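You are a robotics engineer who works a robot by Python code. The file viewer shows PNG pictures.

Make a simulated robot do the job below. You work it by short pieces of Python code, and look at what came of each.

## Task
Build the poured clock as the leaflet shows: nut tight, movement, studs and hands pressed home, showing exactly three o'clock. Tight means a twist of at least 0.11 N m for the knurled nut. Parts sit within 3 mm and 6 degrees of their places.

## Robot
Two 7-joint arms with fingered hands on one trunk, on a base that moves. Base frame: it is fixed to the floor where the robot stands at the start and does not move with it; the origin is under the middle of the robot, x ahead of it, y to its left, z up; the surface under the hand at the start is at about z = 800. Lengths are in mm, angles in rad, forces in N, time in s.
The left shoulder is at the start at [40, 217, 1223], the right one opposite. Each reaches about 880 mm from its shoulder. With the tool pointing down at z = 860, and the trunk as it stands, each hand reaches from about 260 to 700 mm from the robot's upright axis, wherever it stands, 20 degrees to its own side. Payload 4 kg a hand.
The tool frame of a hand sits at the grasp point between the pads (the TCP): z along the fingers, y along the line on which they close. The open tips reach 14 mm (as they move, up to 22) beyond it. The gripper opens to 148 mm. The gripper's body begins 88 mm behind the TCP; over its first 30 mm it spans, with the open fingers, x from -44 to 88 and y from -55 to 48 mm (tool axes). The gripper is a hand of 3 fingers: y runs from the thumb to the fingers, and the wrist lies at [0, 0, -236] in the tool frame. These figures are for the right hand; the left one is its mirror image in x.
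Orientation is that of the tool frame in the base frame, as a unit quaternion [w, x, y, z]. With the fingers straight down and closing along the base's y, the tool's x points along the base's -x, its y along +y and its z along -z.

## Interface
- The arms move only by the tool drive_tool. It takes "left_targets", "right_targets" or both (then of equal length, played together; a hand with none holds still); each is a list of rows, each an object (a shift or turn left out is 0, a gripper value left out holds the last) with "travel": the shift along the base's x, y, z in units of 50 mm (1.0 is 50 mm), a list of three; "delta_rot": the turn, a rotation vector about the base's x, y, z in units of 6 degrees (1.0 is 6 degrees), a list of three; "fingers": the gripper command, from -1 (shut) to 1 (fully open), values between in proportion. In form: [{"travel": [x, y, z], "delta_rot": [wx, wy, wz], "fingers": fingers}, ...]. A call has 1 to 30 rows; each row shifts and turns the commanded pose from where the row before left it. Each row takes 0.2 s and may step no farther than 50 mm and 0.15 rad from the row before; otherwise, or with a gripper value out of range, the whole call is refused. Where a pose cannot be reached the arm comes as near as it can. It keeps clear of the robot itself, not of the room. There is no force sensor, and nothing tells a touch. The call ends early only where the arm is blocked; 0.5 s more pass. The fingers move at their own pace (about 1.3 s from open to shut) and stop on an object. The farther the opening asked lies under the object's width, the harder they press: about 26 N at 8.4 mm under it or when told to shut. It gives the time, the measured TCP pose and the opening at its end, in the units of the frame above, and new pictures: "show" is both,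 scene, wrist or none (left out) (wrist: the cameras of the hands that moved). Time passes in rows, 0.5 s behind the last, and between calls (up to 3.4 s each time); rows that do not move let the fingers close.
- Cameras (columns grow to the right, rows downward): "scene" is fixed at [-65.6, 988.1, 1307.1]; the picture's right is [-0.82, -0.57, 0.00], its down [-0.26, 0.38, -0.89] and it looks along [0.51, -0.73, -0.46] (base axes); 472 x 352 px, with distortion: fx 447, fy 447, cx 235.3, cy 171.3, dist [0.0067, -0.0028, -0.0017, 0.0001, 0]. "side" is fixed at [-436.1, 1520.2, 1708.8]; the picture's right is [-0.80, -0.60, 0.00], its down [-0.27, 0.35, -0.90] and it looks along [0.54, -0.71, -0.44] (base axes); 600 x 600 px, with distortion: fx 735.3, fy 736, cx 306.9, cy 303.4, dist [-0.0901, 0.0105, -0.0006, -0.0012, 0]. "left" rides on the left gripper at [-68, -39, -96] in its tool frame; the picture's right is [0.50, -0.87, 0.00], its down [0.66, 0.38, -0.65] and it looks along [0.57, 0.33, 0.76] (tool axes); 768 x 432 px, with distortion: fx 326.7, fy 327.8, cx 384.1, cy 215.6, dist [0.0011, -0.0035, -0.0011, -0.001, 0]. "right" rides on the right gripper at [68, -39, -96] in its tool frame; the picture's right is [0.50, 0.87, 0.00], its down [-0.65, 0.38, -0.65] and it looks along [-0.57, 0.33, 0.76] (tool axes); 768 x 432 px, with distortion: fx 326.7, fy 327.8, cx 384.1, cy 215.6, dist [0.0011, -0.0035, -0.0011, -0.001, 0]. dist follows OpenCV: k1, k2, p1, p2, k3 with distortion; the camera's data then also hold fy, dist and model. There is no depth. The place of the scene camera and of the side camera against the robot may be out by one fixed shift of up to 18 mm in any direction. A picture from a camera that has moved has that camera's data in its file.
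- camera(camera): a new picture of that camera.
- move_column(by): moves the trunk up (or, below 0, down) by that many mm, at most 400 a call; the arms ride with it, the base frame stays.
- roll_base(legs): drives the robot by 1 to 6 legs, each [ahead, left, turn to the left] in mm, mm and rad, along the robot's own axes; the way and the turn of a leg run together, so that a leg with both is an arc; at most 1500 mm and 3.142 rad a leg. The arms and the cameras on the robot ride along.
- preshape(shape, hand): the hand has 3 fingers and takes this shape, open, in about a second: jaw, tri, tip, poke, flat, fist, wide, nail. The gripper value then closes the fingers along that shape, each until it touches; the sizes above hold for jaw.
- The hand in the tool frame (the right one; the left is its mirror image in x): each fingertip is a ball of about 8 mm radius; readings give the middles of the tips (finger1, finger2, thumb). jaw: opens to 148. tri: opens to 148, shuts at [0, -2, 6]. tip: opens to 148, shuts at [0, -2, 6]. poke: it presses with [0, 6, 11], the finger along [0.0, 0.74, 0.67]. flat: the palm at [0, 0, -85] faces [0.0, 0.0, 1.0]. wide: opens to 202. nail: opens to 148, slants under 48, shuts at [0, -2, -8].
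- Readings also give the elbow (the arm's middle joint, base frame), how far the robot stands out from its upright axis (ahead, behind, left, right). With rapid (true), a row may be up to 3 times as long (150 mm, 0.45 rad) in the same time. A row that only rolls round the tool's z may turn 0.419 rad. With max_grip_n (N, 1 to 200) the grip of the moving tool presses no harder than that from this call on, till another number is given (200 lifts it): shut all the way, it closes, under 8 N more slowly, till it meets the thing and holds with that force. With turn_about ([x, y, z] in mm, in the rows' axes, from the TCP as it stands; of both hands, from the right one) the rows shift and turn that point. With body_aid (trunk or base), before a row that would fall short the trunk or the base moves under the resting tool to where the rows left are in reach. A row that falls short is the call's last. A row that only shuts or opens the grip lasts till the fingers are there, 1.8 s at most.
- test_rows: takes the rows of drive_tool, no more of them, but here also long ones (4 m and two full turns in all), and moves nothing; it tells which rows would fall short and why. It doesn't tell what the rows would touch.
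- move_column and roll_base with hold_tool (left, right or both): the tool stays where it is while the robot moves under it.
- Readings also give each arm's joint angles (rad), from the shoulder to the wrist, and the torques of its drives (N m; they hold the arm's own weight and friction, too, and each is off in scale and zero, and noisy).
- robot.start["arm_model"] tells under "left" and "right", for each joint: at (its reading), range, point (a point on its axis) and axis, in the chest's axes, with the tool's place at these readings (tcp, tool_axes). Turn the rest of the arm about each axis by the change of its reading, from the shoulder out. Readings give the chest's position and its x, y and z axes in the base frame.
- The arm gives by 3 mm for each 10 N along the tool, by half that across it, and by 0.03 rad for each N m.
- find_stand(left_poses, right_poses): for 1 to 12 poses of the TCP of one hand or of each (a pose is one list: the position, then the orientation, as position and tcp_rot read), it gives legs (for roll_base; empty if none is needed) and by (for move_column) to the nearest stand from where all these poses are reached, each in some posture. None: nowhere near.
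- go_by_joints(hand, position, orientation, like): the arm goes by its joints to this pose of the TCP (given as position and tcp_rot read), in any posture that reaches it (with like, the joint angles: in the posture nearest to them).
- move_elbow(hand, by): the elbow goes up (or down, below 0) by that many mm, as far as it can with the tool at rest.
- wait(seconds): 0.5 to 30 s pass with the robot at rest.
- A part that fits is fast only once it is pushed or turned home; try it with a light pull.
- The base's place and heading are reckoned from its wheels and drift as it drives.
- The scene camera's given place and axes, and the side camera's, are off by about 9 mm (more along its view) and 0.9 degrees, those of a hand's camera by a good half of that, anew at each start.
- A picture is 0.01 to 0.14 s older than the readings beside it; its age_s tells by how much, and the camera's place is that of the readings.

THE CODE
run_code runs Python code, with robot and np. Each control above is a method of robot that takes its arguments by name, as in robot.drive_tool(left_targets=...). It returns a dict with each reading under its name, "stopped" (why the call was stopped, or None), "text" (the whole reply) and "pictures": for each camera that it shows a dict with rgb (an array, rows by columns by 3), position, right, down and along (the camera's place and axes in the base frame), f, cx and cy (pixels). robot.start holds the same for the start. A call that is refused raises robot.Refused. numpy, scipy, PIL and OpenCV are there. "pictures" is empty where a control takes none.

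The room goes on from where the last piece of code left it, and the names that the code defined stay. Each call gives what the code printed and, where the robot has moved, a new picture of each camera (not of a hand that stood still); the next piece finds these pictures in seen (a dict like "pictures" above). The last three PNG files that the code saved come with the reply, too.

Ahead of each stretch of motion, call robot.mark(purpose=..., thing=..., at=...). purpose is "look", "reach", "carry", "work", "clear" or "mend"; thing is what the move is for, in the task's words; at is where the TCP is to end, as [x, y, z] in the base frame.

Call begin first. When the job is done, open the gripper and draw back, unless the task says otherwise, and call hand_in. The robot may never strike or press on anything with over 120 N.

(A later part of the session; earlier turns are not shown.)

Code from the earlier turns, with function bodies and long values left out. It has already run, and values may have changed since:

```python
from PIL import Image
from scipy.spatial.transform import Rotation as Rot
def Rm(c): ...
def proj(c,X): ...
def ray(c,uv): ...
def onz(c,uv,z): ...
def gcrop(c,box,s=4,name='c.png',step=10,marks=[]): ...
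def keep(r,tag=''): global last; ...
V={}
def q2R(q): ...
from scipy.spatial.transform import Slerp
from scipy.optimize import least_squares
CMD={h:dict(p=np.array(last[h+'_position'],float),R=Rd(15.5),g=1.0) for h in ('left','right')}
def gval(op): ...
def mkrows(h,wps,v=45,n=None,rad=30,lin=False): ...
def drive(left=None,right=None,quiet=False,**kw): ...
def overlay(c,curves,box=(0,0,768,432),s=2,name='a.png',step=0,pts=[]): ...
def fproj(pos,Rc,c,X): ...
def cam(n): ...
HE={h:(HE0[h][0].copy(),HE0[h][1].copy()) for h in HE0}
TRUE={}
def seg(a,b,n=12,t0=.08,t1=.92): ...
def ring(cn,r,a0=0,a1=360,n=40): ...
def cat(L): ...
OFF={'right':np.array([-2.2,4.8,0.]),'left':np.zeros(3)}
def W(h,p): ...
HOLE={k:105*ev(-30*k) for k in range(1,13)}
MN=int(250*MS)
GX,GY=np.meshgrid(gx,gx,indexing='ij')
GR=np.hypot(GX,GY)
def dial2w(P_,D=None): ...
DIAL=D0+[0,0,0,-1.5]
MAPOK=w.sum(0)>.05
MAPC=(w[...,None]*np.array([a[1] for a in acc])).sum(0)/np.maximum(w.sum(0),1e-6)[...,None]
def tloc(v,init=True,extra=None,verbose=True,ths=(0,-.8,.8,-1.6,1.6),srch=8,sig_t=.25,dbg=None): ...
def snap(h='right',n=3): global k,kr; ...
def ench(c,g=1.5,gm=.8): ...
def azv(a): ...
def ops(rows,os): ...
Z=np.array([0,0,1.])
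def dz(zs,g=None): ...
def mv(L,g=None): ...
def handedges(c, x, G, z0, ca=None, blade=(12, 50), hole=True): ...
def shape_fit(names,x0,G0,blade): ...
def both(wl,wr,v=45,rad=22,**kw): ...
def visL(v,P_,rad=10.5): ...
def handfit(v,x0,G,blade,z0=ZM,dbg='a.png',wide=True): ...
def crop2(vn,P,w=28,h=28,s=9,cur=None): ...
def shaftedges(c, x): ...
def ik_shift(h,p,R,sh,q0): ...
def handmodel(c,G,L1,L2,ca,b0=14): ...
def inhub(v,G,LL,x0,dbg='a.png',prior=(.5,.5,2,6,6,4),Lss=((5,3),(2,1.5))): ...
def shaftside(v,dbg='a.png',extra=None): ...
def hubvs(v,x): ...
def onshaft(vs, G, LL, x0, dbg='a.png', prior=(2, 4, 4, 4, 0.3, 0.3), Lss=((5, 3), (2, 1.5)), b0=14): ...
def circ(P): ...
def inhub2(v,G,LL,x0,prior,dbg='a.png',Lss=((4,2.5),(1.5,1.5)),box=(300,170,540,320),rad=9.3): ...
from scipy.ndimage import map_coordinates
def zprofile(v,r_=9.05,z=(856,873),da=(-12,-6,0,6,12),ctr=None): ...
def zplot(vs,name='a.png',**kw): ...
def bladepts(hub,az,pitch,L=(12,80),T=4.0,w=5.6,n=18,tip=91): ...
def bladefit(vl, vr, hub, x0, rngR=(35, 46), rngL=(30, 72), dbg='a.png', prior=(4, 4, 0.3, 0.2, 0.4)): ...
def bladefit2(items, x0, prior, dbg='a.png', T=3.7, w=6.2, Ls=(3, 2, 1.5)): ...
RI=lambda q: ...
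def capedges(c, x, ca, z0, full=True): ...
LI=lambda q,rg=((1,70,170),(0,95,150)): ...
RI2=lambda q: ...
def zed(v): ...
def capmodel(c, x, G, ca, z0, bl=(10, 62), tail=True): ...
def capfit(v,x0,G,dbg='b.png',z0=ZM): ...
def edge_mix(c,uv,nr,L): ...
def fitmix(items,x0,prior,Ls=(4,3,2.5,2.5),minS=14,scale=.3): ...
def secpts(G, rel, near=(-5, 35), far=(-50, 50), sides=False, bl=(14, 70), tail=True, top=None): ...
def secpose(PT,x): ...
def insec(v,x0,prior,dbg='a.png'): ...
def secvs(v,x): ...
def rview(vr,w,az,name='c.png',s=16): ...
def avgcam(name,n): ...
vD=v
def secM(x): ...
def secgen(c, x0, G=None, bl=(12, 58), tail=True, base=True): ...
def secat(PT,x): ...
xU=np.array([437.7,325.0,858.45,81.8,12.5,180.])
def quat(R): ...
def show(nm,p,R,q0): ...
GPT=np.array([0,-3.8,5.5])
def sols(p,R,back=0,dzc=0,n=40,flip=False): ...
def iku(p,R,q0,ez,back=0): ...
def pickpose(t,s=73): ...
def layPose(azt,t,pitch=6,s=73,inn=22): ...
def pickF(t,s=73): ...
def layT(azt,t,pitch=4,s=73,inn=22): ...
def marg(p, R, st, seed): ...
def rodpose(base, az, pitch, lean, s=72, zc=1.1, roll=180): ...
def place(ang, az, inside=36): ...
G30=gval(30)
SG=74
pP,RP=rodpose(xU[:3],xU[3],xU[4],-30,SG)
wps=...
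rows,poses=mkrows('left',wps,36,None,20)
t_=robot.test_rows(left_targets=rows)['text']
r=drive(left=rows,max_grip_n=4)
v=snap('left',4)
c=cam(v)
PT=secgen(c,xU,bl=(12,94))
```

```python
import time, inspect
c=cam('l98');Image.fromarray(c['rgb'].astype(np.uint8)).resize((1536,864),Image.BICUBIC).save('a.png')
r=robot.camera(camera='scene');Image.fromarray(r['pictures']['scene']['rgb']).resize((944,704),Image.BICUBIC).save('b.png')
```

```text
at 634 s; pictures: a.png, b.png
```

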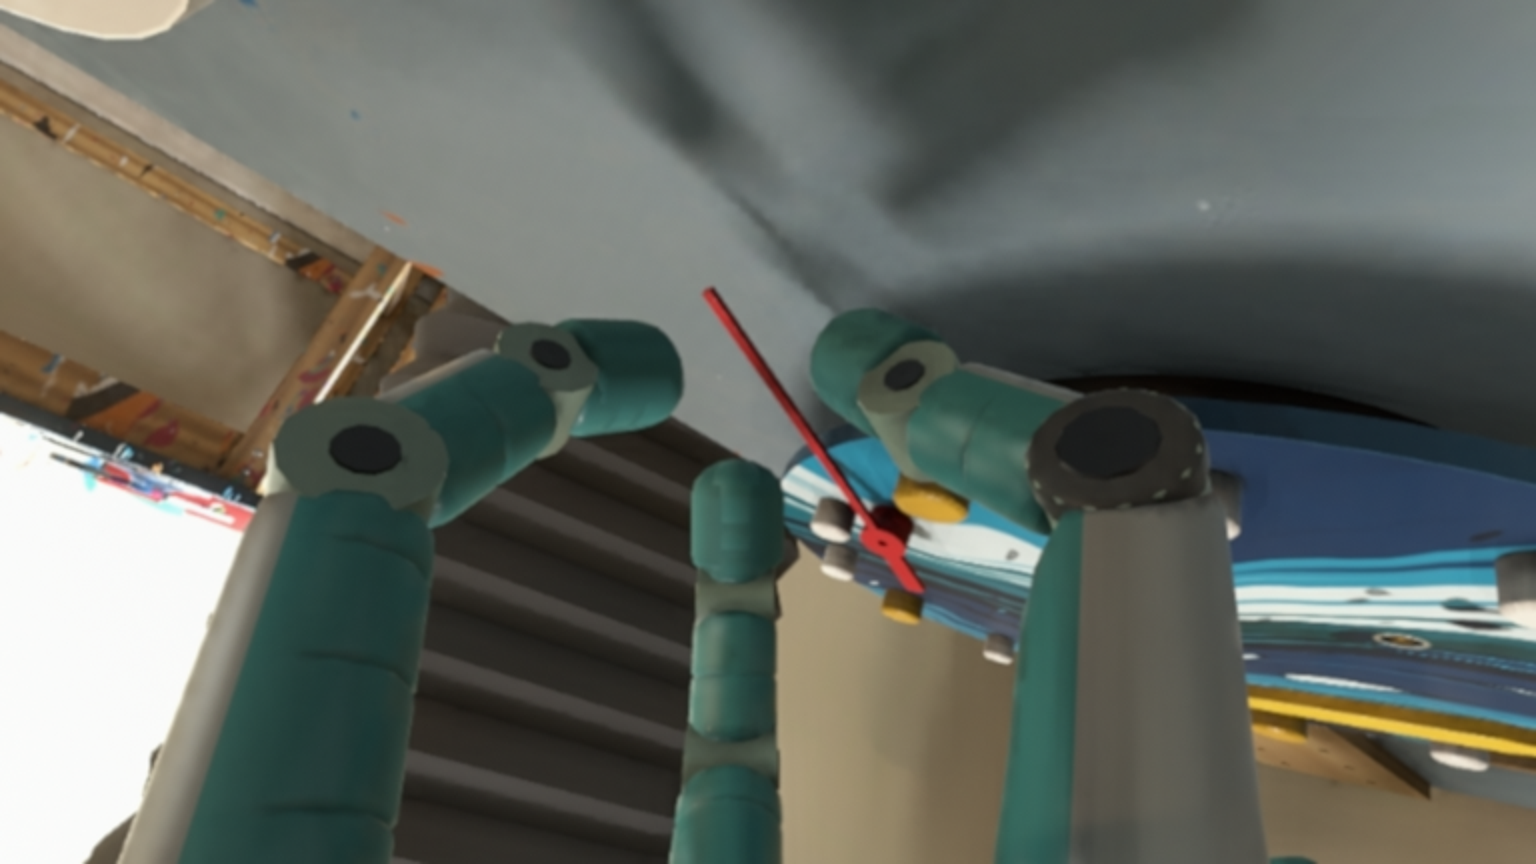

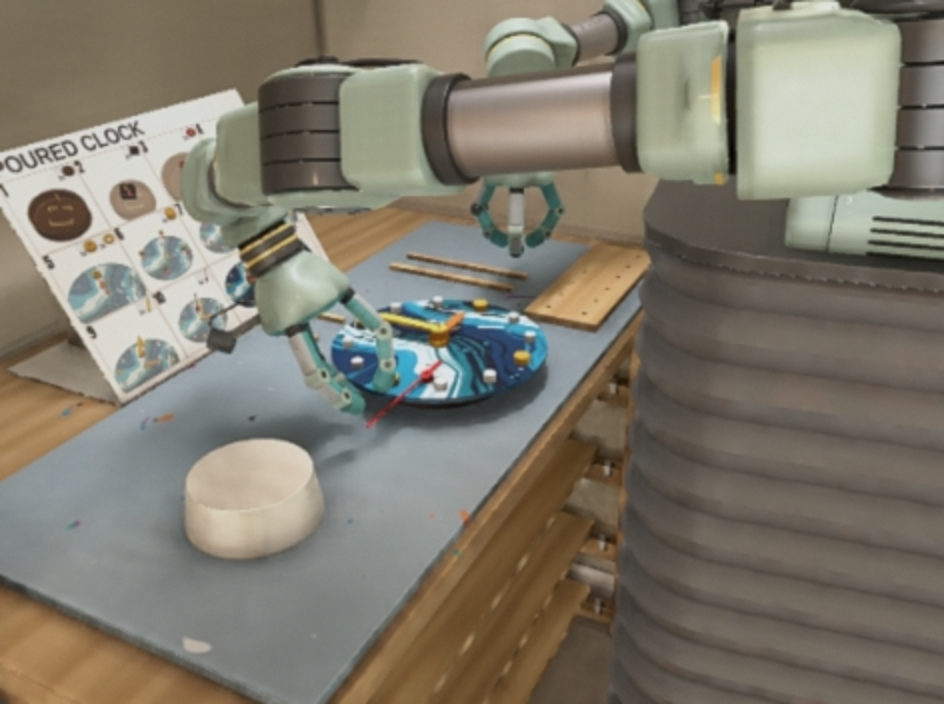

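```python
print(vD, TRUE['l98'][0], TRUE[vD][0])
c=cam('l98');cD=cam(vD)
PT1=secgen(c,xU,bl=(12,92));PT2=secgen(cD,xU,bl=(12,58))
x1,inf=fitmix([(c,lambda x:secat(PT1,x))],xU,(1.5,1.5,.5,2,1.5,3));print(x1.round(2),inf['n'],inf['med'],inf['inl'],inf['sd'].round(2))
overlay(ench(c),inf['cur'][0],(330,130,490,310),5,'a.png')
x2,inf2=fitmix([(c,lambda x:secat(PT1,x)),(cD,lambda x:secat(PT2,x))],xU,(1.5,1.5,.5,2,1.5,3));print(x2.round(2),inf2['n'],inf2['med'],inf2['inl'],inf2['sd'].round(2))
overlay(ench(cD),inf2['cur'][1],(0,0,768,432),2,'b.png')
p,R=TRUE['l98']
for x in (xU,x1,x2):
    M_=secM(x)
    print([ (R.T@(x[:3]+M_@[s,0,1.1]-p)).round(2) for s in (64,74,84)])
```

```text
l97 [463.49739965 401.40789141 868.5425343 ] [480.95164869 240.60570044 886.45933332]
[437.42 323.91 858.97  84.91  15.72 178.14] 58 0.2387160443930313 0.8275862068965517 [0.7  0.79 0.32 0.66 0.51 1.32]
[438.55 324.77 859.42  84.32  15.11 180.44] 118 0.20217353246624375 0.847457627118644 [0.08 0.05 0.07 0.32 0.27 0.67]
[array([11.43, -1.76, 31.58]), array([ 1.44, -1.65, 31.65]), array([-8.56, -1.54, 31.71])]
[array([12.93, -0.53, 36.18]), array([ 2.97, -0.25, 37.  ]), array([-6.990e+00,  2.000e-02,  3.782e+01])]
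[array([11.94, -1.2 , 34.24]), array([ 1.97, -0.95, 34.92]), array([-8.  , -0.71, 35.59])]
at 634 s; pictures: a.png, b.png
```

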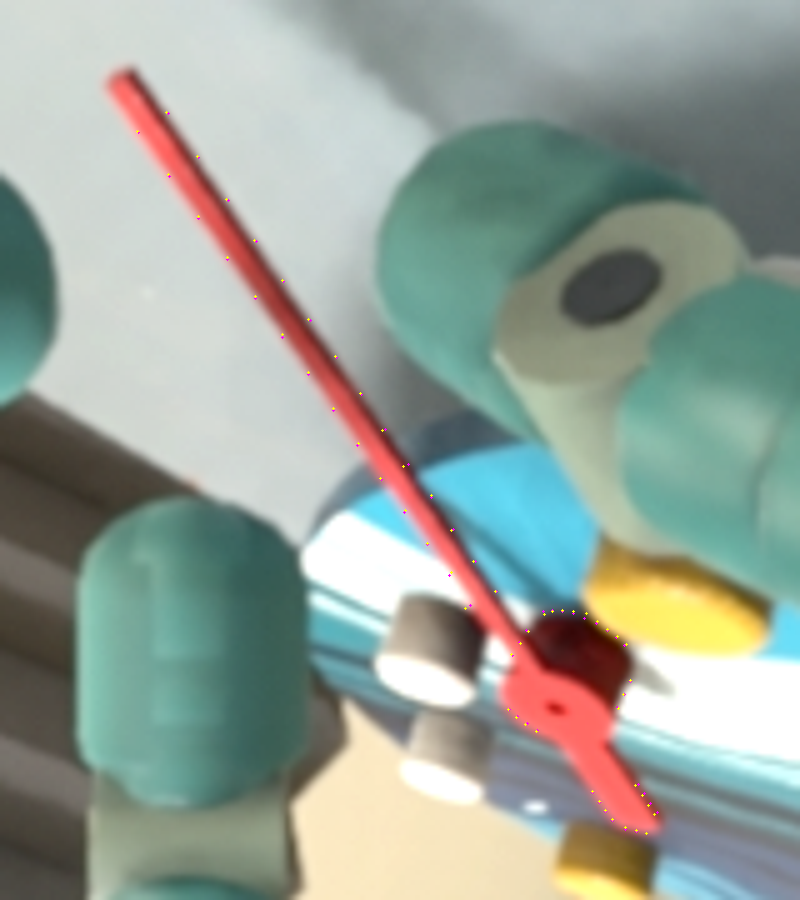

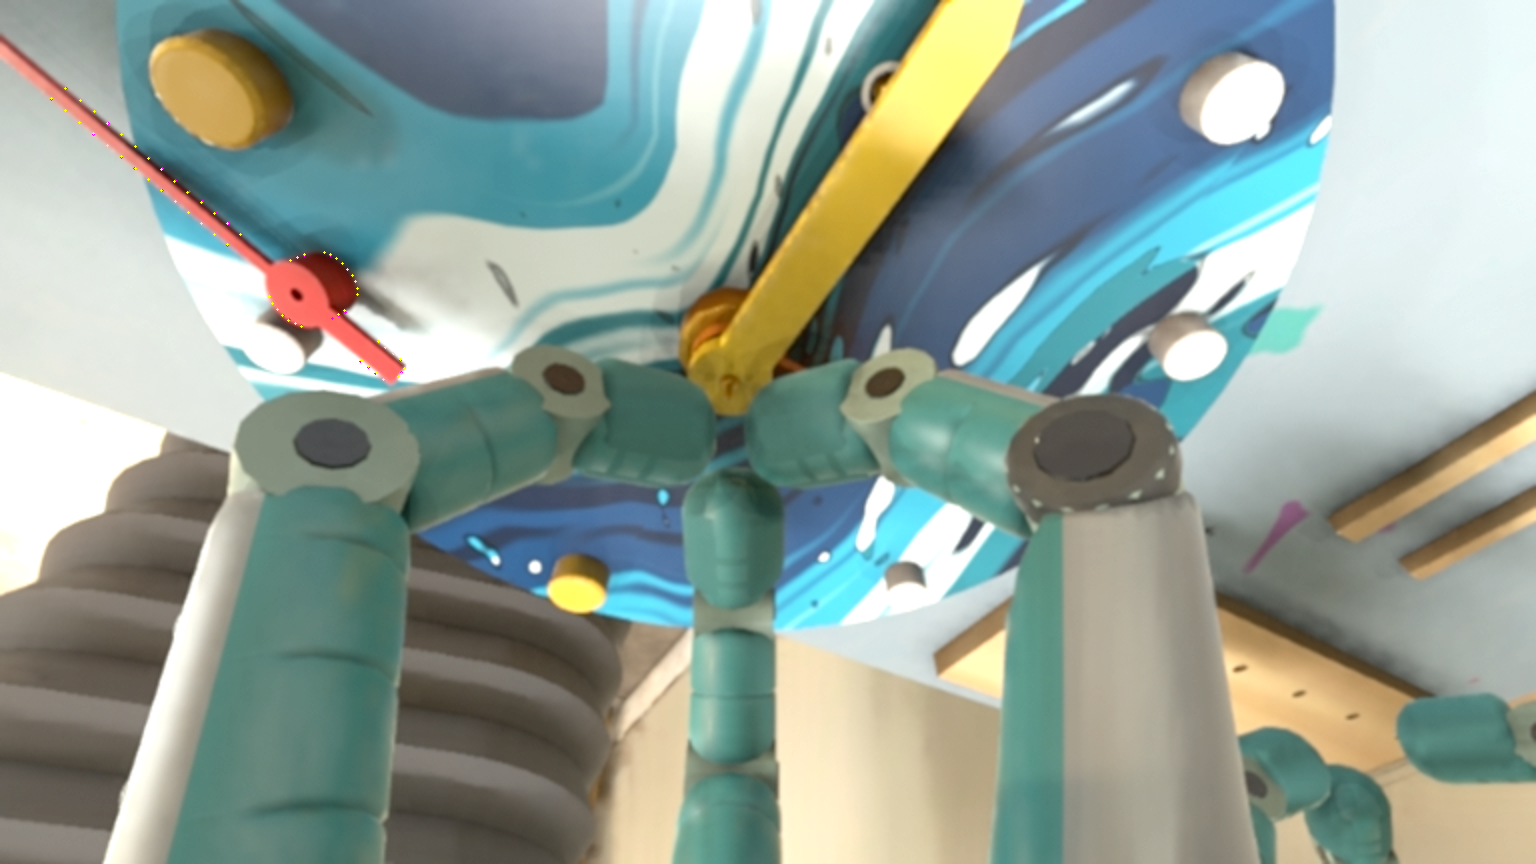

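```python
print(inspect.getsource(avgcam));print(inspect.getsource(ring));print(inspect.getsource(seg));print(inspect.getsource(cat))
cs=avgcam('scene',12);cd=avgcam('side',12)
print({k_:(v if k_!='rgb' else v.shape) for k_,v in cs.items()})
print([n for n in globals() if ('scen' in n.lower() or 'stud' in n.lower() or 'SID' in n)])
im=gcrop(ench(cs,1.2,.9),(160,140,280,225),10,'a.png',0)
print(proj(cd,[[440,330,855]]))
u=proj(cd,[[460,300,855]])[0].astype(int)
im=gcrop(ench(cd,1.2,.9),(u[0]-60,u[1]-45,u[0]+60,u[1]+45),10,'b.png',0)
```

```text
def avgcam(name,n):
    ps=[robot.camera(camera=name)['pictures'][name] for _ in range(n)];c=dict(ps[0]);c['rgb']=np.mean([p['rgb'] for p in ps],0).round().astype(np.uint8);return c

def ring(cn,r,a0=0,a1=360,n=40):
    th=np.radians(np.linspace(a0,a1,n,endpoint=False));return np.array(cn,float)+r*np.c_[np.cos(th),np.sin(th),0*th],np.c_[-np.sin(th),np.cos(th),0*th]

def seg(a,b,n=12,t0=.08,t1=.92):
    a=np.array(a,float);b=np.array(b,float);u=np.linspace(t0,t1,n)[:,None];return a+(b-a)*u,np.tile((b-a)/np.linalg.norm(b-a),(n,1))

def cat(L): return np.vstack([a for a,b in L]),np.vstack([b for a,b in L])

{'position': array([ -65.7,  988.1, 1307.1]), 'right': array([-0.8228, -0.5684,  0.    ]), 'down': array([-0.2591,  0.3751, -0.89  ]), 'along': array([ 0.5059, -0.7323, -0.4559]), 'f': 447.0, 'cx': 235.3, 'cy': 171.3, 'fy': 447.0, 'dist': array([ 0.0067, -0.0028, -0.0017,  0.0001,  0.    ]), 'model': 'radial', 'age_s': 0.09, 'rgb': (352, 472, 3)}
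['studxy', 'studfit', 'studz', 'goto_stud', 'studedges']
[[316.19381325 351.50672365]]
at 634 s; pictures: a.png, b.png
```

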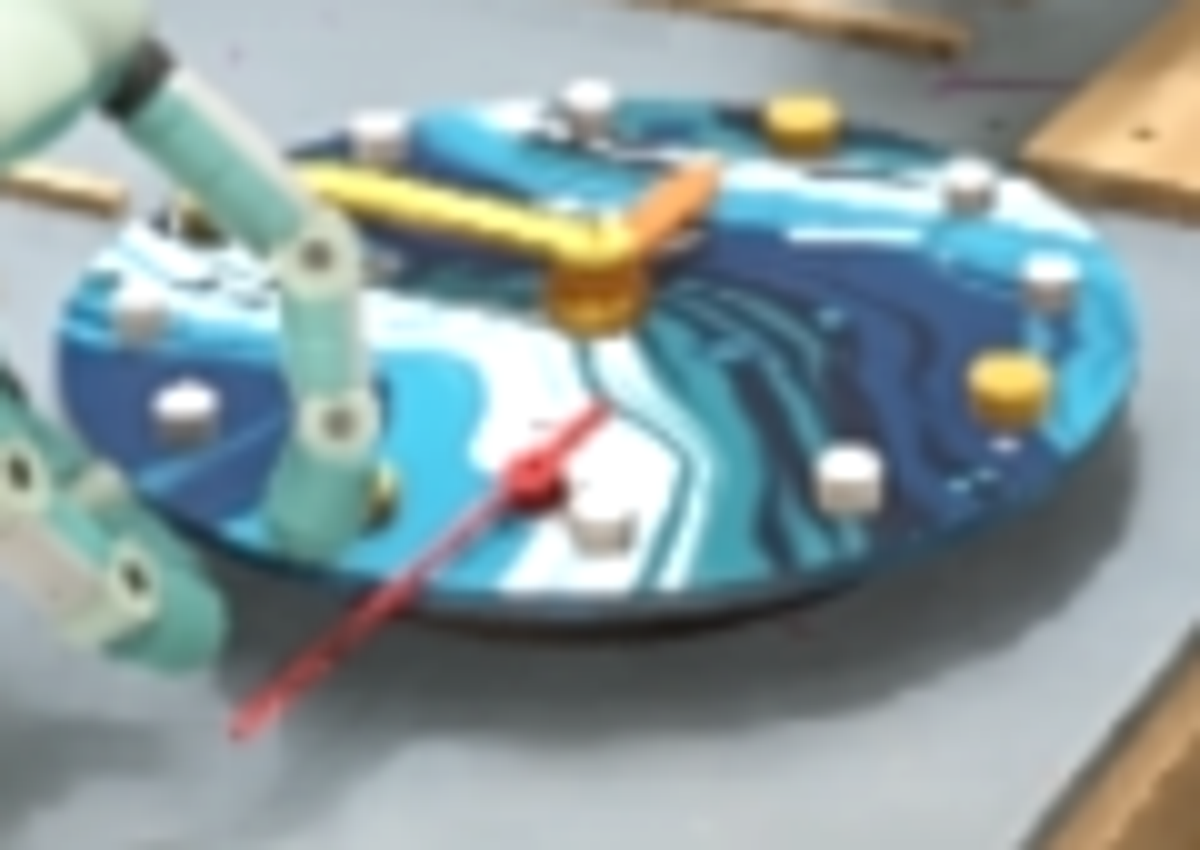

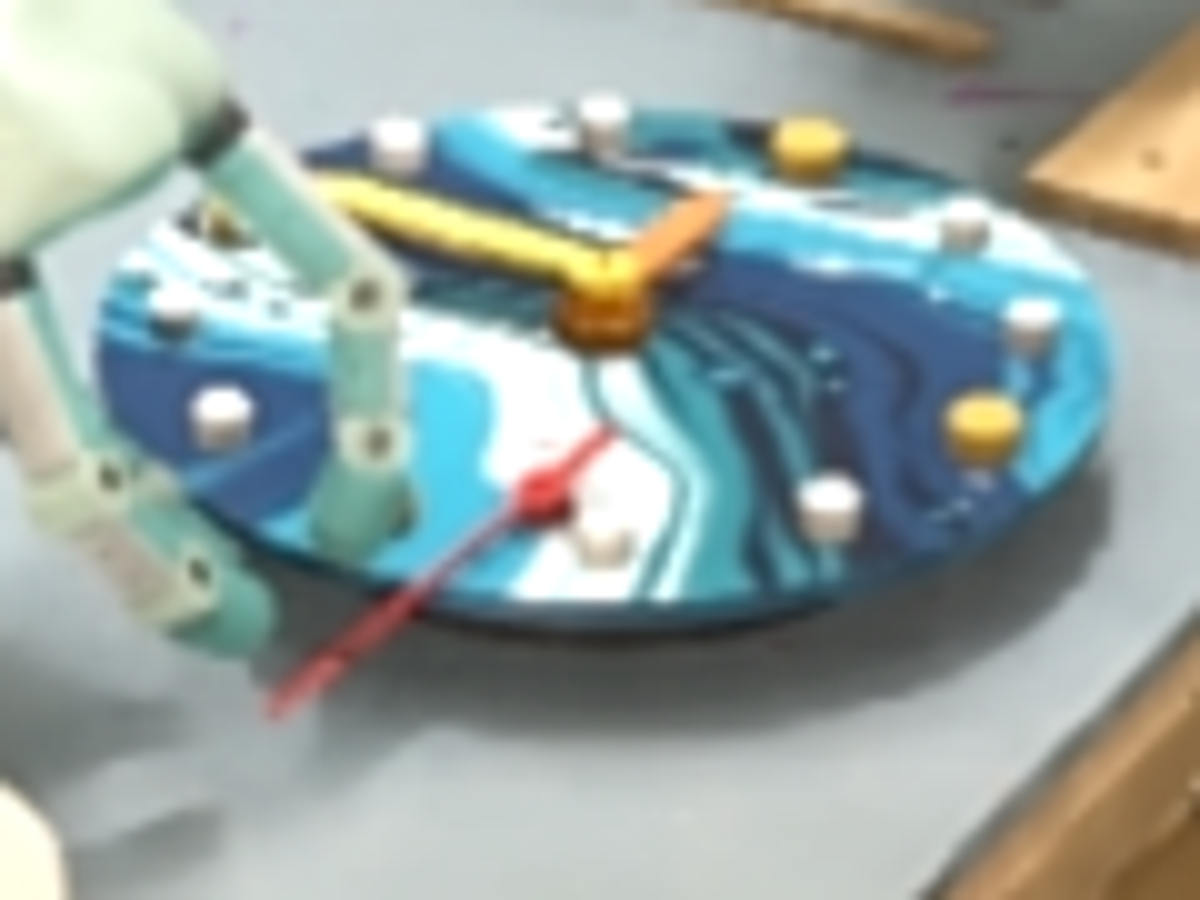

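```python
from scipy.optimize import minimize
print(MAPC.shape,MAPC.dtype,HOLE.keys() if isinstance(HOLE,dict) else len(HOLE))
def fixreg(c,pts,box):
    pos=np.array(c['position']);Rc=Rm(c);P_=np.array([np.r_[dial2w(np.r_[HOLE[k_][:2],0])[:2],857.] for k_ in pts]);U=np.array([pts[k_] for k_ in pts])/10+np.array(box)-.5
    def cm(x): return pos+x[3:],Rc@Rot.from_rotvec(np.radians(x[:3])).as_matrix().T
    s=least_squares(lambda x:np.r_[((fproj(*cm(x),c,P_)-U)/.3).ravel(),x[:3]/1,x[3:]/15],np.zeros(6));x=s.x;print('studs',x.round(2),(s.fun[:-6]*.3).round(1))
    # texture refinement
    g=(MAPC.astype(np.float32)@np.array([.3,.45,.25],np.float32));X=dial2w(np.c_[GX.ravel(),GY.ravel(),0*GX.ravel()]).reshape(MN,MN,3)
    from scipy.ndimage import gaussian_filter as gf
    st=4;Xs=X[::st,::st].reshape(-1,3);img=c['rgb'].astype(float)@[.3,.45,.25]
    uv=fproj(*cm(x),c,Xs);ok=(GR[::st,::st].ravel()<119)&(GR[::st,::st].ravel()>45)&MAPOK[::st,::st].ravel()
    for k_ in HOLE:
        for z in (848,857):
            q=fproj(*cm(x),c,np.r_[dial2w(np.r_[HOLE[k_][:2],0])[:2],z])[0];ok&=np.linalg.norm(uv-q,axis=1)>6
    return x,cm,Xs,ok,img
ptsS={7:(848,466),6:(1008,376),5:(1050,270),4:(968,178),3:(803,112),2:(588,95),1:(378,128),10:(185,400),11:(140,300),8:(598,508)}
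ptsD={7:(830,494),6:(984,412),5:(1030,312),4:(963,214),3:(810,135),2:(602,110),1:(397,132),10:(222,402),11:(176,300),8:(603,528)}
bS=(160,140);bD=(u[0]-60,u[1]-45)
rS=fixreg(cs,ptsS,bS);rD=fixreg(cd,ptsD,bD)
def mkc(c,r):
    p_,R_=r[1](r[0]);c2=dict(c);c2.update(position=p_,right=R_[0],down=R_[1],along=R_[2]);return c2
cs2=mkc(cs,rS);cd2=mkc(cd,rD)
def ridge(c,A,B,ts,L=4):
    im=c['rgb'].astype(float);red=im[...,0]-.5*(im[...,1]+im[...,2]);out=[]
    a,b=proj(c,[A,B]);t_=(b-a)/np.linalg.norm(b-a);n_=np.array([-t_[1],t_[0]]);s=np.linspace(-L,L,8*L+1)
    for t in ts:
        q=proj(c,A+(B-A)*t)[0];pr=np.mean([map_coordinates(red,(q+k_*t_+s[:,None]*n_)[:,::-1].T,order=1) for k_ in (-1,-.5,0,.5,1)],0);pr=pr-np.linspace(pr[:3].mean(),pr[-3:].mean(),len(s));pr=np.maximum(pr-.15*pr.max(),0);out.append(q+n_*(pr@s)/pr.sum())
    return np.array(out),n_
M_=secM(xU);A=xU[:3]+M_@[0,0,1.1];B=xU[:3]+M_@[100,0,1.1];ts=np.linspace(.55,.9,8)
for c_ in (cs2,cd2,cam('l98')):
    q,n_=ridge(c_,A,B,ts,L=4 if c_['f']>400 else 6);print(((q-proj(c_,A+(B-A)*ts[:,None]))@n_).round(2),n_.round(2))
ov=[overlay(ench(c_,1.2,.9),[proj(c_,A+(B-A)*np.linspace(-.25,.95,25)[:,None]),proj(c_,ring(DIAL[:3],125,0,360,60)[0])],(b_[0],b_[1]+20,b_[0]+80,b_[1]+85),10,None) for c_,b_ in ((cs2,bS),(cd2,bD))]
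Image.fromarray(np.hstack(ov)).save('a.png')
```

```text
(750, 750, 3) float32 dict_keys([1, 2, 3, 4, 5, 6, 7, 8, 9, 10, 11, 12, 'C', 'L'])
studs [ 0.28 -0.63 -0.71 -4.09 -4.28 10.68] [-0.2  0.   0.1  0.1 -0.2 -0.   0.  -0.3 -0.2  0.2  0.2  0.2  0.1 -0.1
 -0.1  0.3 -0.2 -0.3  0.3 -0.1]
studs [-0.06  0.78 -0.22 -8.29  3.82 10.47] [-0.2  0.1  0.1  0.4  0.2 -0.1  0.2 -0.4 -0.2  0.3  0.  -0.   0.  -0.
  0.   0.3 -0.2 -0.1  0.1 -0.6]
[-0.35 -0.52 -0.64 -0.68 -0.82 -0.9  -0.95 -1.05] [-0.63 -0.78]
[-0.41 -0.52 -0.59 -0.72 -0.78 -0.77 -0.77 -0.84] [-0.6 -0.8]
[0.08 0.11 0.31 0.21 0.17 0.09 0.2  0.21] [ 0.81 -0.58]
at 634 s; pictures: a.png
```

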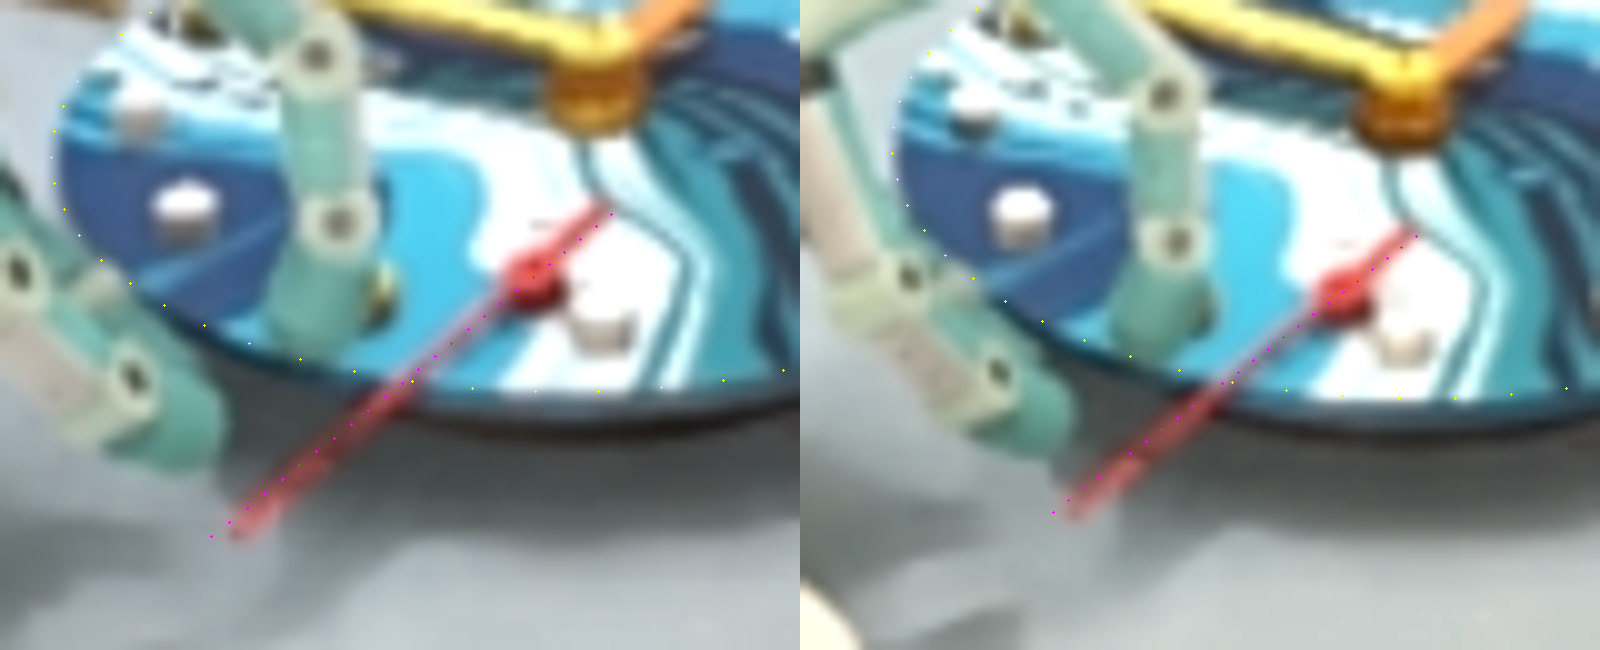

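```python
obs=[]
for c_,sg,bias in ((cs2,.35,.15),(cd2,.35,.15),(cam('l98'),.25,0)):
    q,n_=ridge(c_,A,B,ts,L=4 if c_['f']>400 else 6);obs.append((c_,q+bias*n_,n_,sg))
def f(x):
    x=np.r_[x,180];M_=secM(x);L=[]
    for c_,q,n_,sg in obs:
        a,b=proj(c_,[x[:3]+M_@[50,0,1.1],x[:3]+M_@[95,0,1.1]]);t_=(b-a)/np.linalg.norm(b-a);nn=np.array([-t_[1],t_[0]]);L.append((q-a)@nn/sg/2)
    return np.r_[np.concatenate(L),(x[:3]-[438.3,324.8,858.9])/[.5,.4,.4],(x[3:5]-[82.5,13])/[2,1]]
s=least_squares(f,xU[:5]);xU2=np.r_[s.x,180];print(xU2.round(2),s.fun.round(1))
p,R=TRUE['l98'];M_=secM(xU2)
print([ (R.T@(xU2[:3]+M_@[s_,0,1.1]-p)).round(2) for s_ in (64,74,84)])
print(last['left_fingertips'],last['left_position'],last['left_opening'])
Rl=q2R(last['left_tcp_rot']);print((np.array(last['left_fingertips'])))
# rim clearance of the tips at the pinch
pg=xU2[:3]+M_@[74,0,1.1]-R@GPT;print('TCP',pg)
for t_ in ([-17.4,10.2,5.2],[16.7,10,3.8],[0,-26.4,4.7],[12,6,5.5]):
    w_=pg+R@t_;print(w_.round(1),np.linalg.norm(w_[:2]-DIAL[:2]).round(1))
```

```text
[438.27 324.8  858.87  82.97  13.44 180.  ] [ 0.2  0.1 -0.   0.  -0.1 -0.1 -0.1 -0.1  0.1 -0.  -0.  -0.1 -0.1 -0.
  0.   0.  -0.2 -0.1  0.3  0.1 -0.  -0.2  0.   0.1 -0.1 -0.  -0.1  0.2
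  0.4]
[array([11.69, -1.52, 32.49]), array([ 1.7 , -1.32, 32.8 ]), array([-8.29, -1.12, 33.11])]
[[-17.4, 10.2, 5.2], [16.7, 10.0, 3.8], [-0.2, -26.4, 4.7]] [461.6, 401.0, 868.3] 34.9
[[-17.4  10.2   5.2]
 [ 16.7  10.    3.8]
 [ -0.2 -26.4   4.7]]
TCP [446.77025642 397.4777709  847.11290034]
[438.1 416.2 844. ] 179.3
[433.9 383.4 852.4] 148.9
[466.4 390.6 830.1] 149.2
[437.  386.8 848. ] 151.2
at 634 s; pictures: none, as the robot has not moved
```

```python
RP=CMD['left']['R'].copy();p0=CMD['left']['p'].copy()
p1=p0+R@np.array([1.0,3.7,27.3])
robot.mark(purpose='mend',thing='second hand',at=p1.round(1).tolist())
d=p1-p0;w_=np.array([.12,.25,.3,.21,.12]);rows=mv([d*a+R@np.array([0,b,0]) for a,b in zip(w_,[.8,.6,-.5,-.6,-.3])]+[np.zeros(3)],gval(30));ops(rows,[30,30,30,30,26,24])
r=drive(left=rows,max_grip_n=4)
v=snap('left',3);tloc(v)
c=cam(v);p,R=TRUE[v];M_=secM(xU2)
print([ (R.T@(xU2[:3]+M_@[s_,0,1.1]-p)).round(2) for s_ in (64,74,84)])
overlay(ench(c),[proj(c,[xU2[:3]+M_@[s_,0,1.1] for s_ in range(-24,96,4)]),proj(c,p+np.array(r['left_fingertips'])@R.T)],(260,120,520,330),4,'a.png')
```

```text
left t 635.4 stop None pos [443.9 398.1 847.8] err [-7.7  6.3 -1.4] roterr deg [-0.12  0.21  0.  ] yaw 78.4 open 23.6 
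   tips [[-18.7, 9.7, 5.2], [17.8, 10.2, 6.0], [0.0, -20.1, 5.7]] q [1.41, 0.087, -1.908, 0.974, -1.712, 1.923, -0.276] elbow [334.3, 565.6, 1151.0] 
   tau [20.43, -0.02, 5.38, -0.4, 0.34, 0.36, -0.07] chest [14.8, 232.4, 1219.2]
l99 blocks 12 ncc 0.81 rms 0.38 tcp [444.07 396.61 847.65] corr [ 0.96 -2.09 -0.55  0.05  0.04 -0.67] sd [1.04 2.37 0.92] yaw 77.76 tilt [-30.23  -6.19]
[array([ 8.63, -6.3 ,  4.14]), array([-1.36, -6.12,  4.43]), array([-11.36,  -5.93,   4.72])]
at 635 s; pictures: scene, left, side, a.png
```

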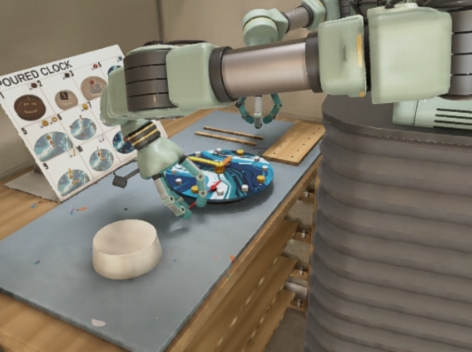

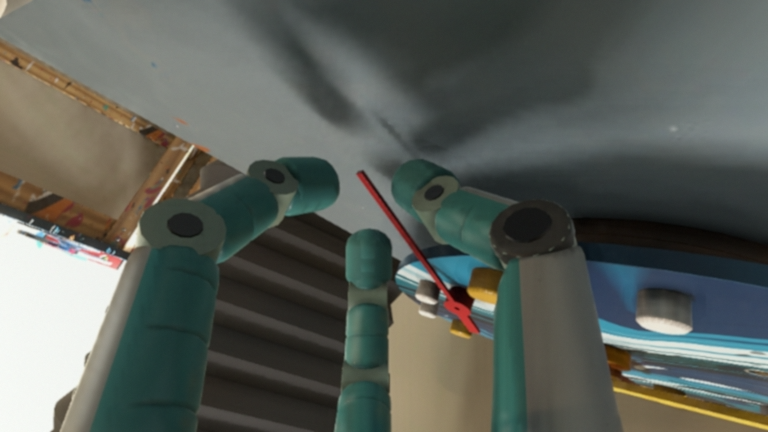

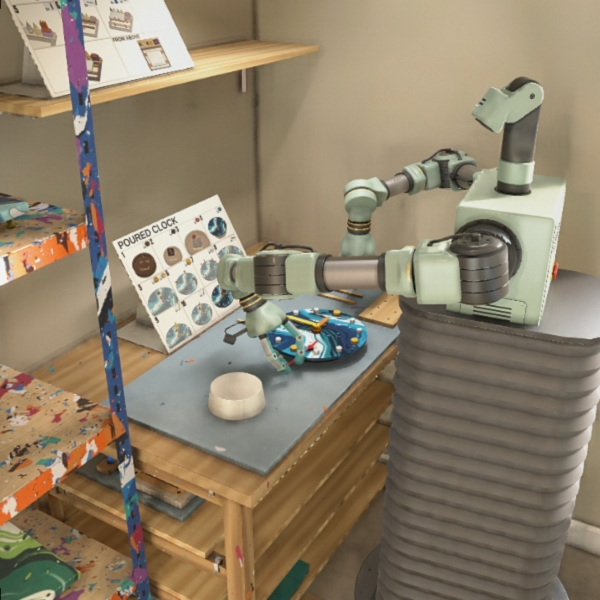

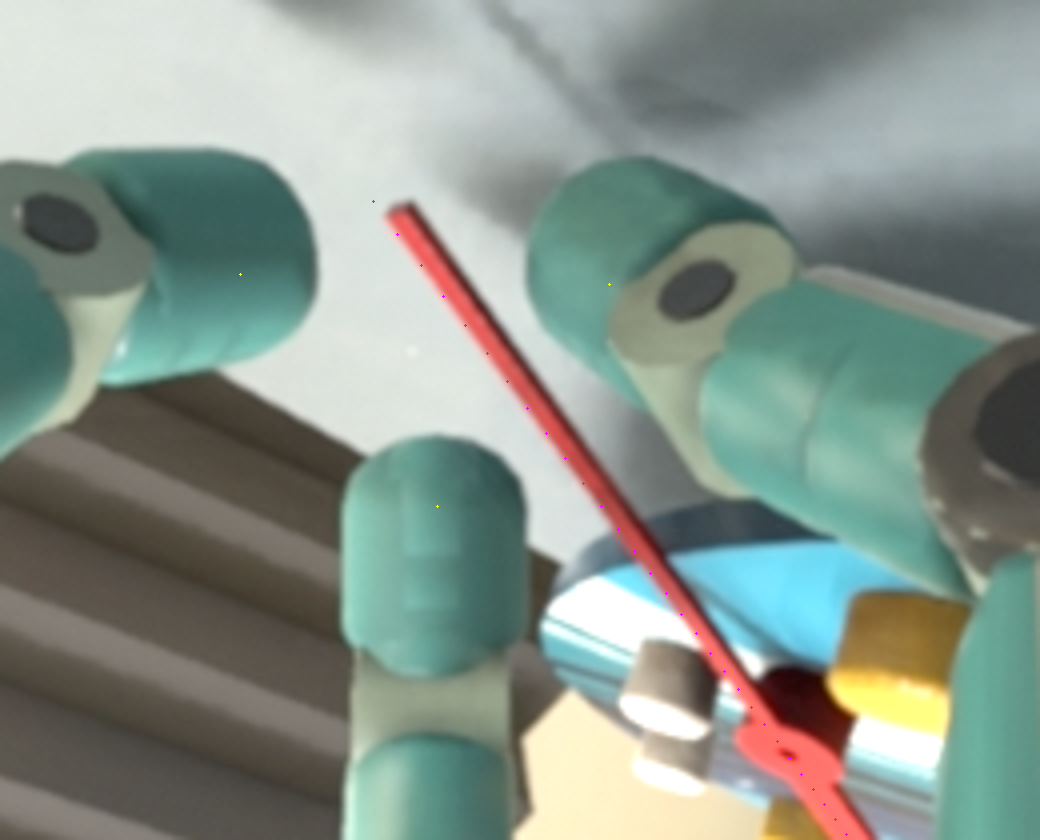

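```python
def tcam(v):
    h=V[v]['hand'];t,M=HE[h];c=dict(V[v]);c.update(position=np.array(t),right=M[0],down=M[1],along=M[2]);return c
ct=tcam('l99');A=np.array([-14,-5.0,6.2]);B=np.array([40,-6,4.6]);q,n_=ridge(ct,A,B,np.linspace(0,1,8),7)
d=ray(ct,q);o=ct['position'];print((o+d*((5.8-o[2])/d[:,2:])).round(2))
p,R=TRUE['l98'];p=p+np.array(r['left_position'])-[461.6,401.0,868.3];print([ (R.T@(xU2[:3]+M_@[s_,0,1.1]-p)).round(2) for s_ in (34,64,74,84)])
```

```text
[[-14.45  -6.4    5.8 ]
 [ -6.66  -6.43   5.8 ]
 [  1.18  -6.44   5.8 ]
 [  9.03  -6.53   5.8 ]
 [ 16.93  -6.56   5.8 ]
 [ 24.84  -6.66   5.8 ]
 [ 32.89  -6.5    5.8 ]
 [ 40.81  -6.78   5.8 ]]
[array([40.62, -6.11,  4.64]), array([10.64, -5.52,  5.57]), array([ 0.64, -5.32,  5.88]), array([-9.35, -5.12,  6.19])]
at 635 s; pictures: none, as the robot has not moved
```

```python
cs2['rgb']=avgcam('scene',10)['rgb'];cd2['rgb']=avgcam('side',10)['rgb']
def ballc(c,P,r=8,n=30):
    e=np.array(P)-c['position'];e/=np.linalg.norm(e);a=np.cross(e,Z);a/=np.linalg.norm(a);b=np.cross(e,a);th=np.linspace(0,2*np.pi,n,endpoint=False)[:,None];return proj(c,P+r*(np.cos(th)*a+np.sin(th)*b))
tips=p+np.array(r['left_fingertips'])@R.T
ov=[overlay(ench(c_,1.3,.9),[proj(c_,[xU2[:3]+M_@[s_,0,1.1] for s_ in range(-24,96,6)]),np.vstack([ballc(c_,t_) for t_ in tips[:2]]),ballc(c_,tips[2])],(b_[0]+12,b_[1]+42,b_[0]+62,b_[1]+87),16,None) for c_,b_ in ((cs2,bS),(cd2,bD))]
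Image.fromarray(np.hstack(ov)).save('a.png')
```

```text
at 635 s; pictures: a.png
```

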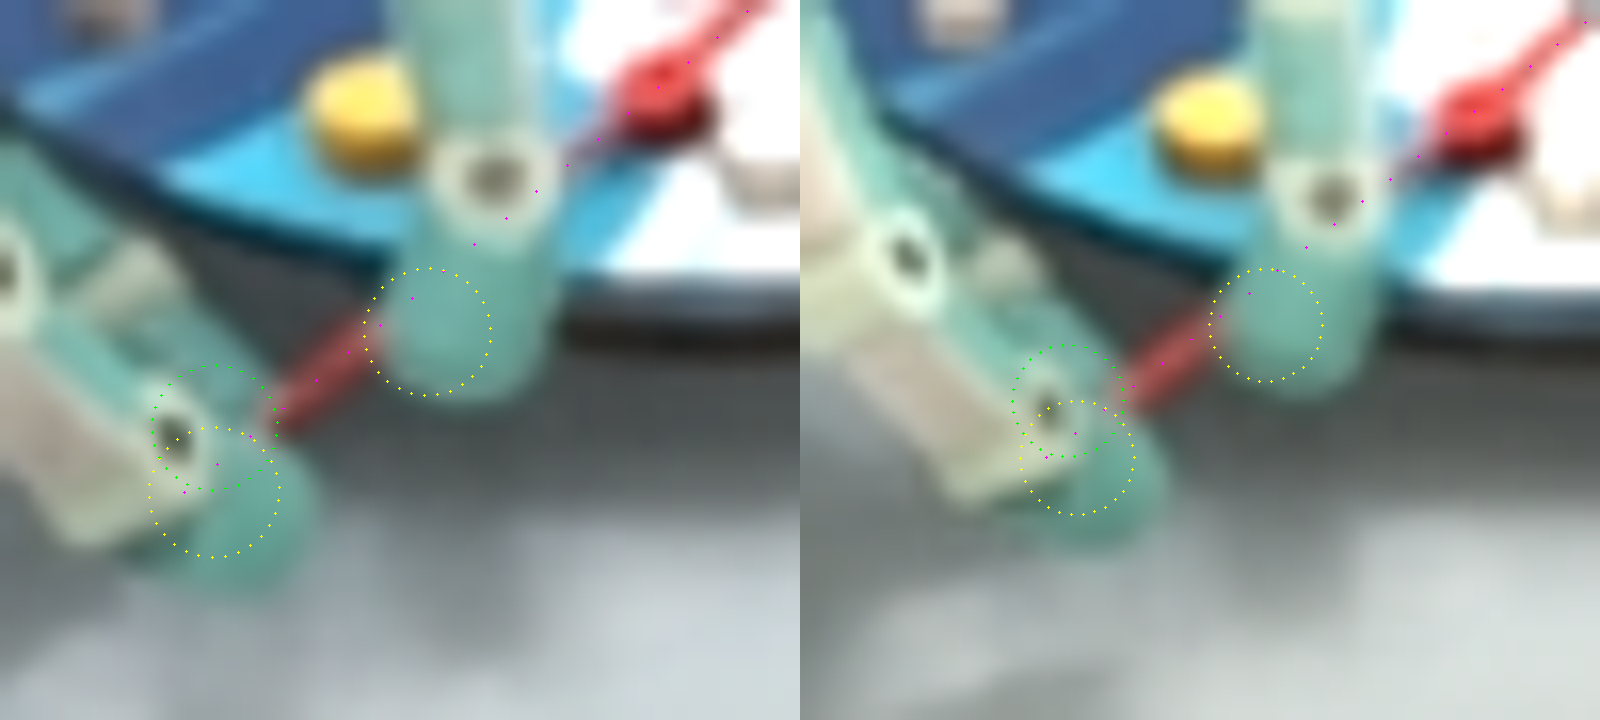

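```python
p8,R8=TRUE['l98'];t8=p8+V['l98']['tips']@R8.T
cs1=dict(cs2);cs1['rgb']=cs['rgb'];cd1=dict(cd2);cd1['rgb']=cd['rgb']
ov=[overlay(ench(c_,1.3,.9),[proj(c_,[xU2[:3]+M_@[s_,0,1.1] for s_ in range(-24,96,6)]),np.vstack([ballc(c_,t_) for t_ in t8[:2]]),ballc(c_,t8[2])],(b_[0]+2,b_[1]+32,b_[0]+52,b_[1]+77),16,None) for c_,b_ in ((cs1,bS),(cd1,bD))]
Image.fromarray(np.hstack(ov)).save('a.png')
ct=tcam('l99');overlay(ench(ct),[np.vstack([ballc(ct,t_,8,40) for t_ in V['l99']['tips']])],(240,130,500,330),5,'b.png')
print(HE['left'])
```

```text
(array([-68.92396748, -47.2533644 , -96.33766431]), array([[ 4.96264111e-01, -8.68171486e-01,  4.50548413e-04],
       [ 6.64575187e-01,  3.79550384e-01, -6.43646896e-01],
       [ 5.58624876e-01,  3.19718278e-01,  7.65322462e-01]]))
at 635 s; pictures: a.png, b.png
```

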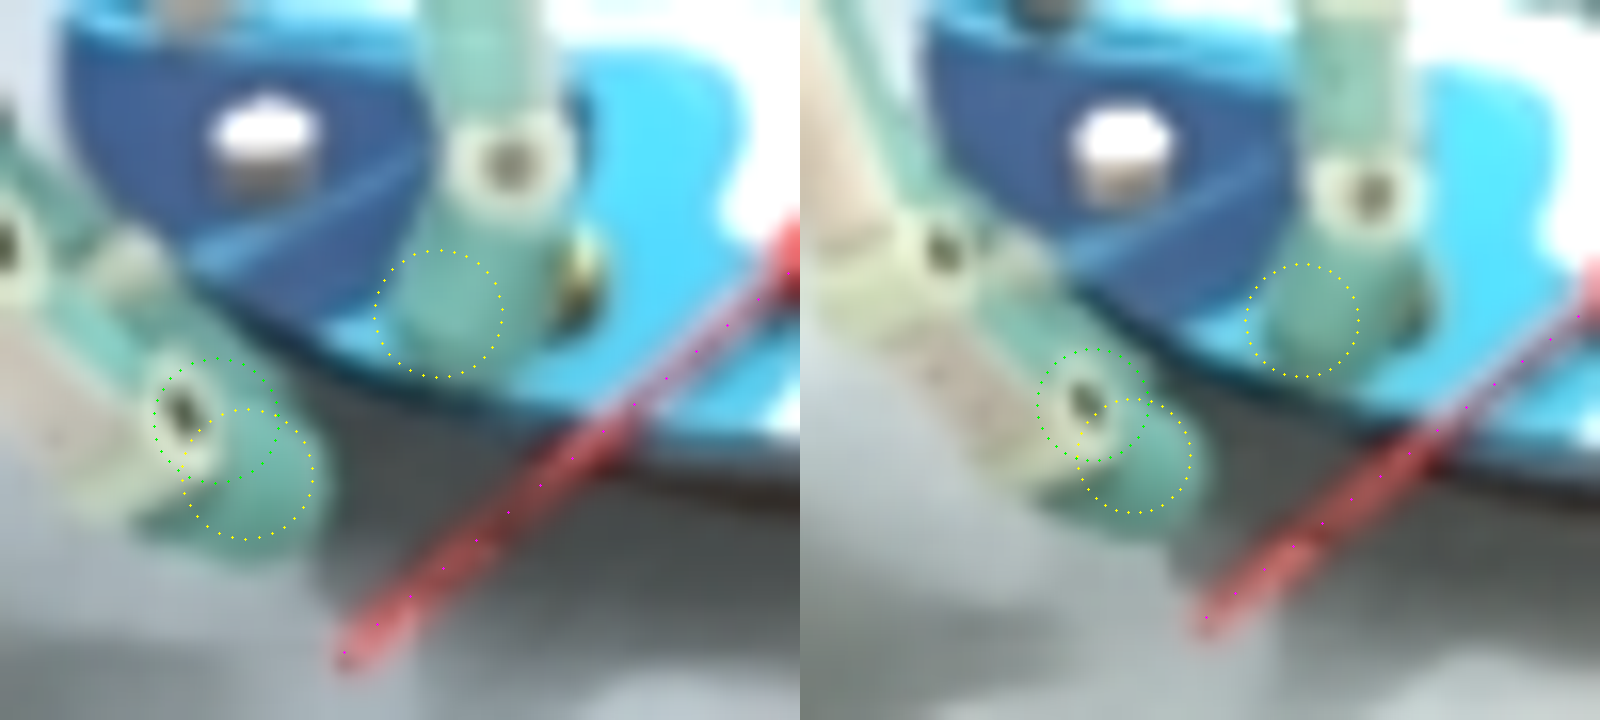

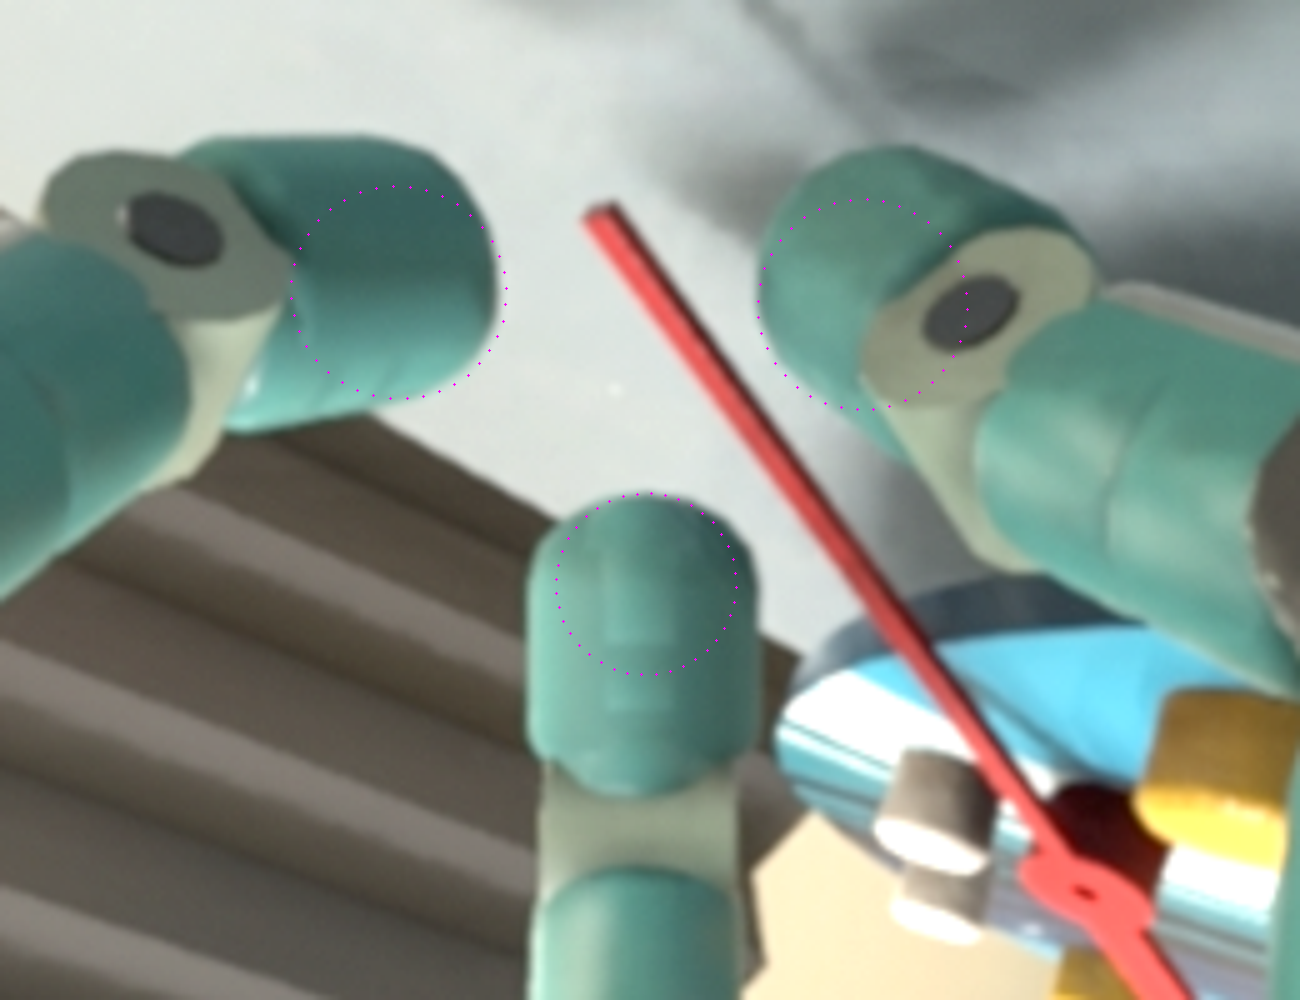

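```python
rows=mv([R@np.array([0,b,0]) for b in (-1.2,-1.0,0,0,0,0,0)],gval(20));ops(rows,[20,17,14,11,8,5,5])
r=drive(left=rows,max_grip_n=4)
v=snap('left',3);ct=tcam(v)
overlay(ench(ct),[np.vstack([ballc(ct,t_,8,40) for t_ in V[v]['tips']])],(260,130,520,350),4,'a.png')
```

```text
left t 637.9 stop None pos [445.  397.2 848.5] err [-8.4  5.9  0.4] roterr deg [-0.12  0.21  0.  ] yaw 78.4 open 9.6 
   tips [[-6.9, 4.4, 3.9], [7.6, 5.0, 4.4], [0.5, -9.7, 5.2]] q [1.408, 0.08, -1.909, 0.962, -1.71, 1.925, -0.283] elbow [334.1, 561.4, 1149.5] 
   tau [20.39, -0.13, 5.23, -0.34, 0.34, 0.32, -0.05] chest [14.8, 232.5, 1219.2]
at 638 s; pictures: scene, left, side, a.png
```

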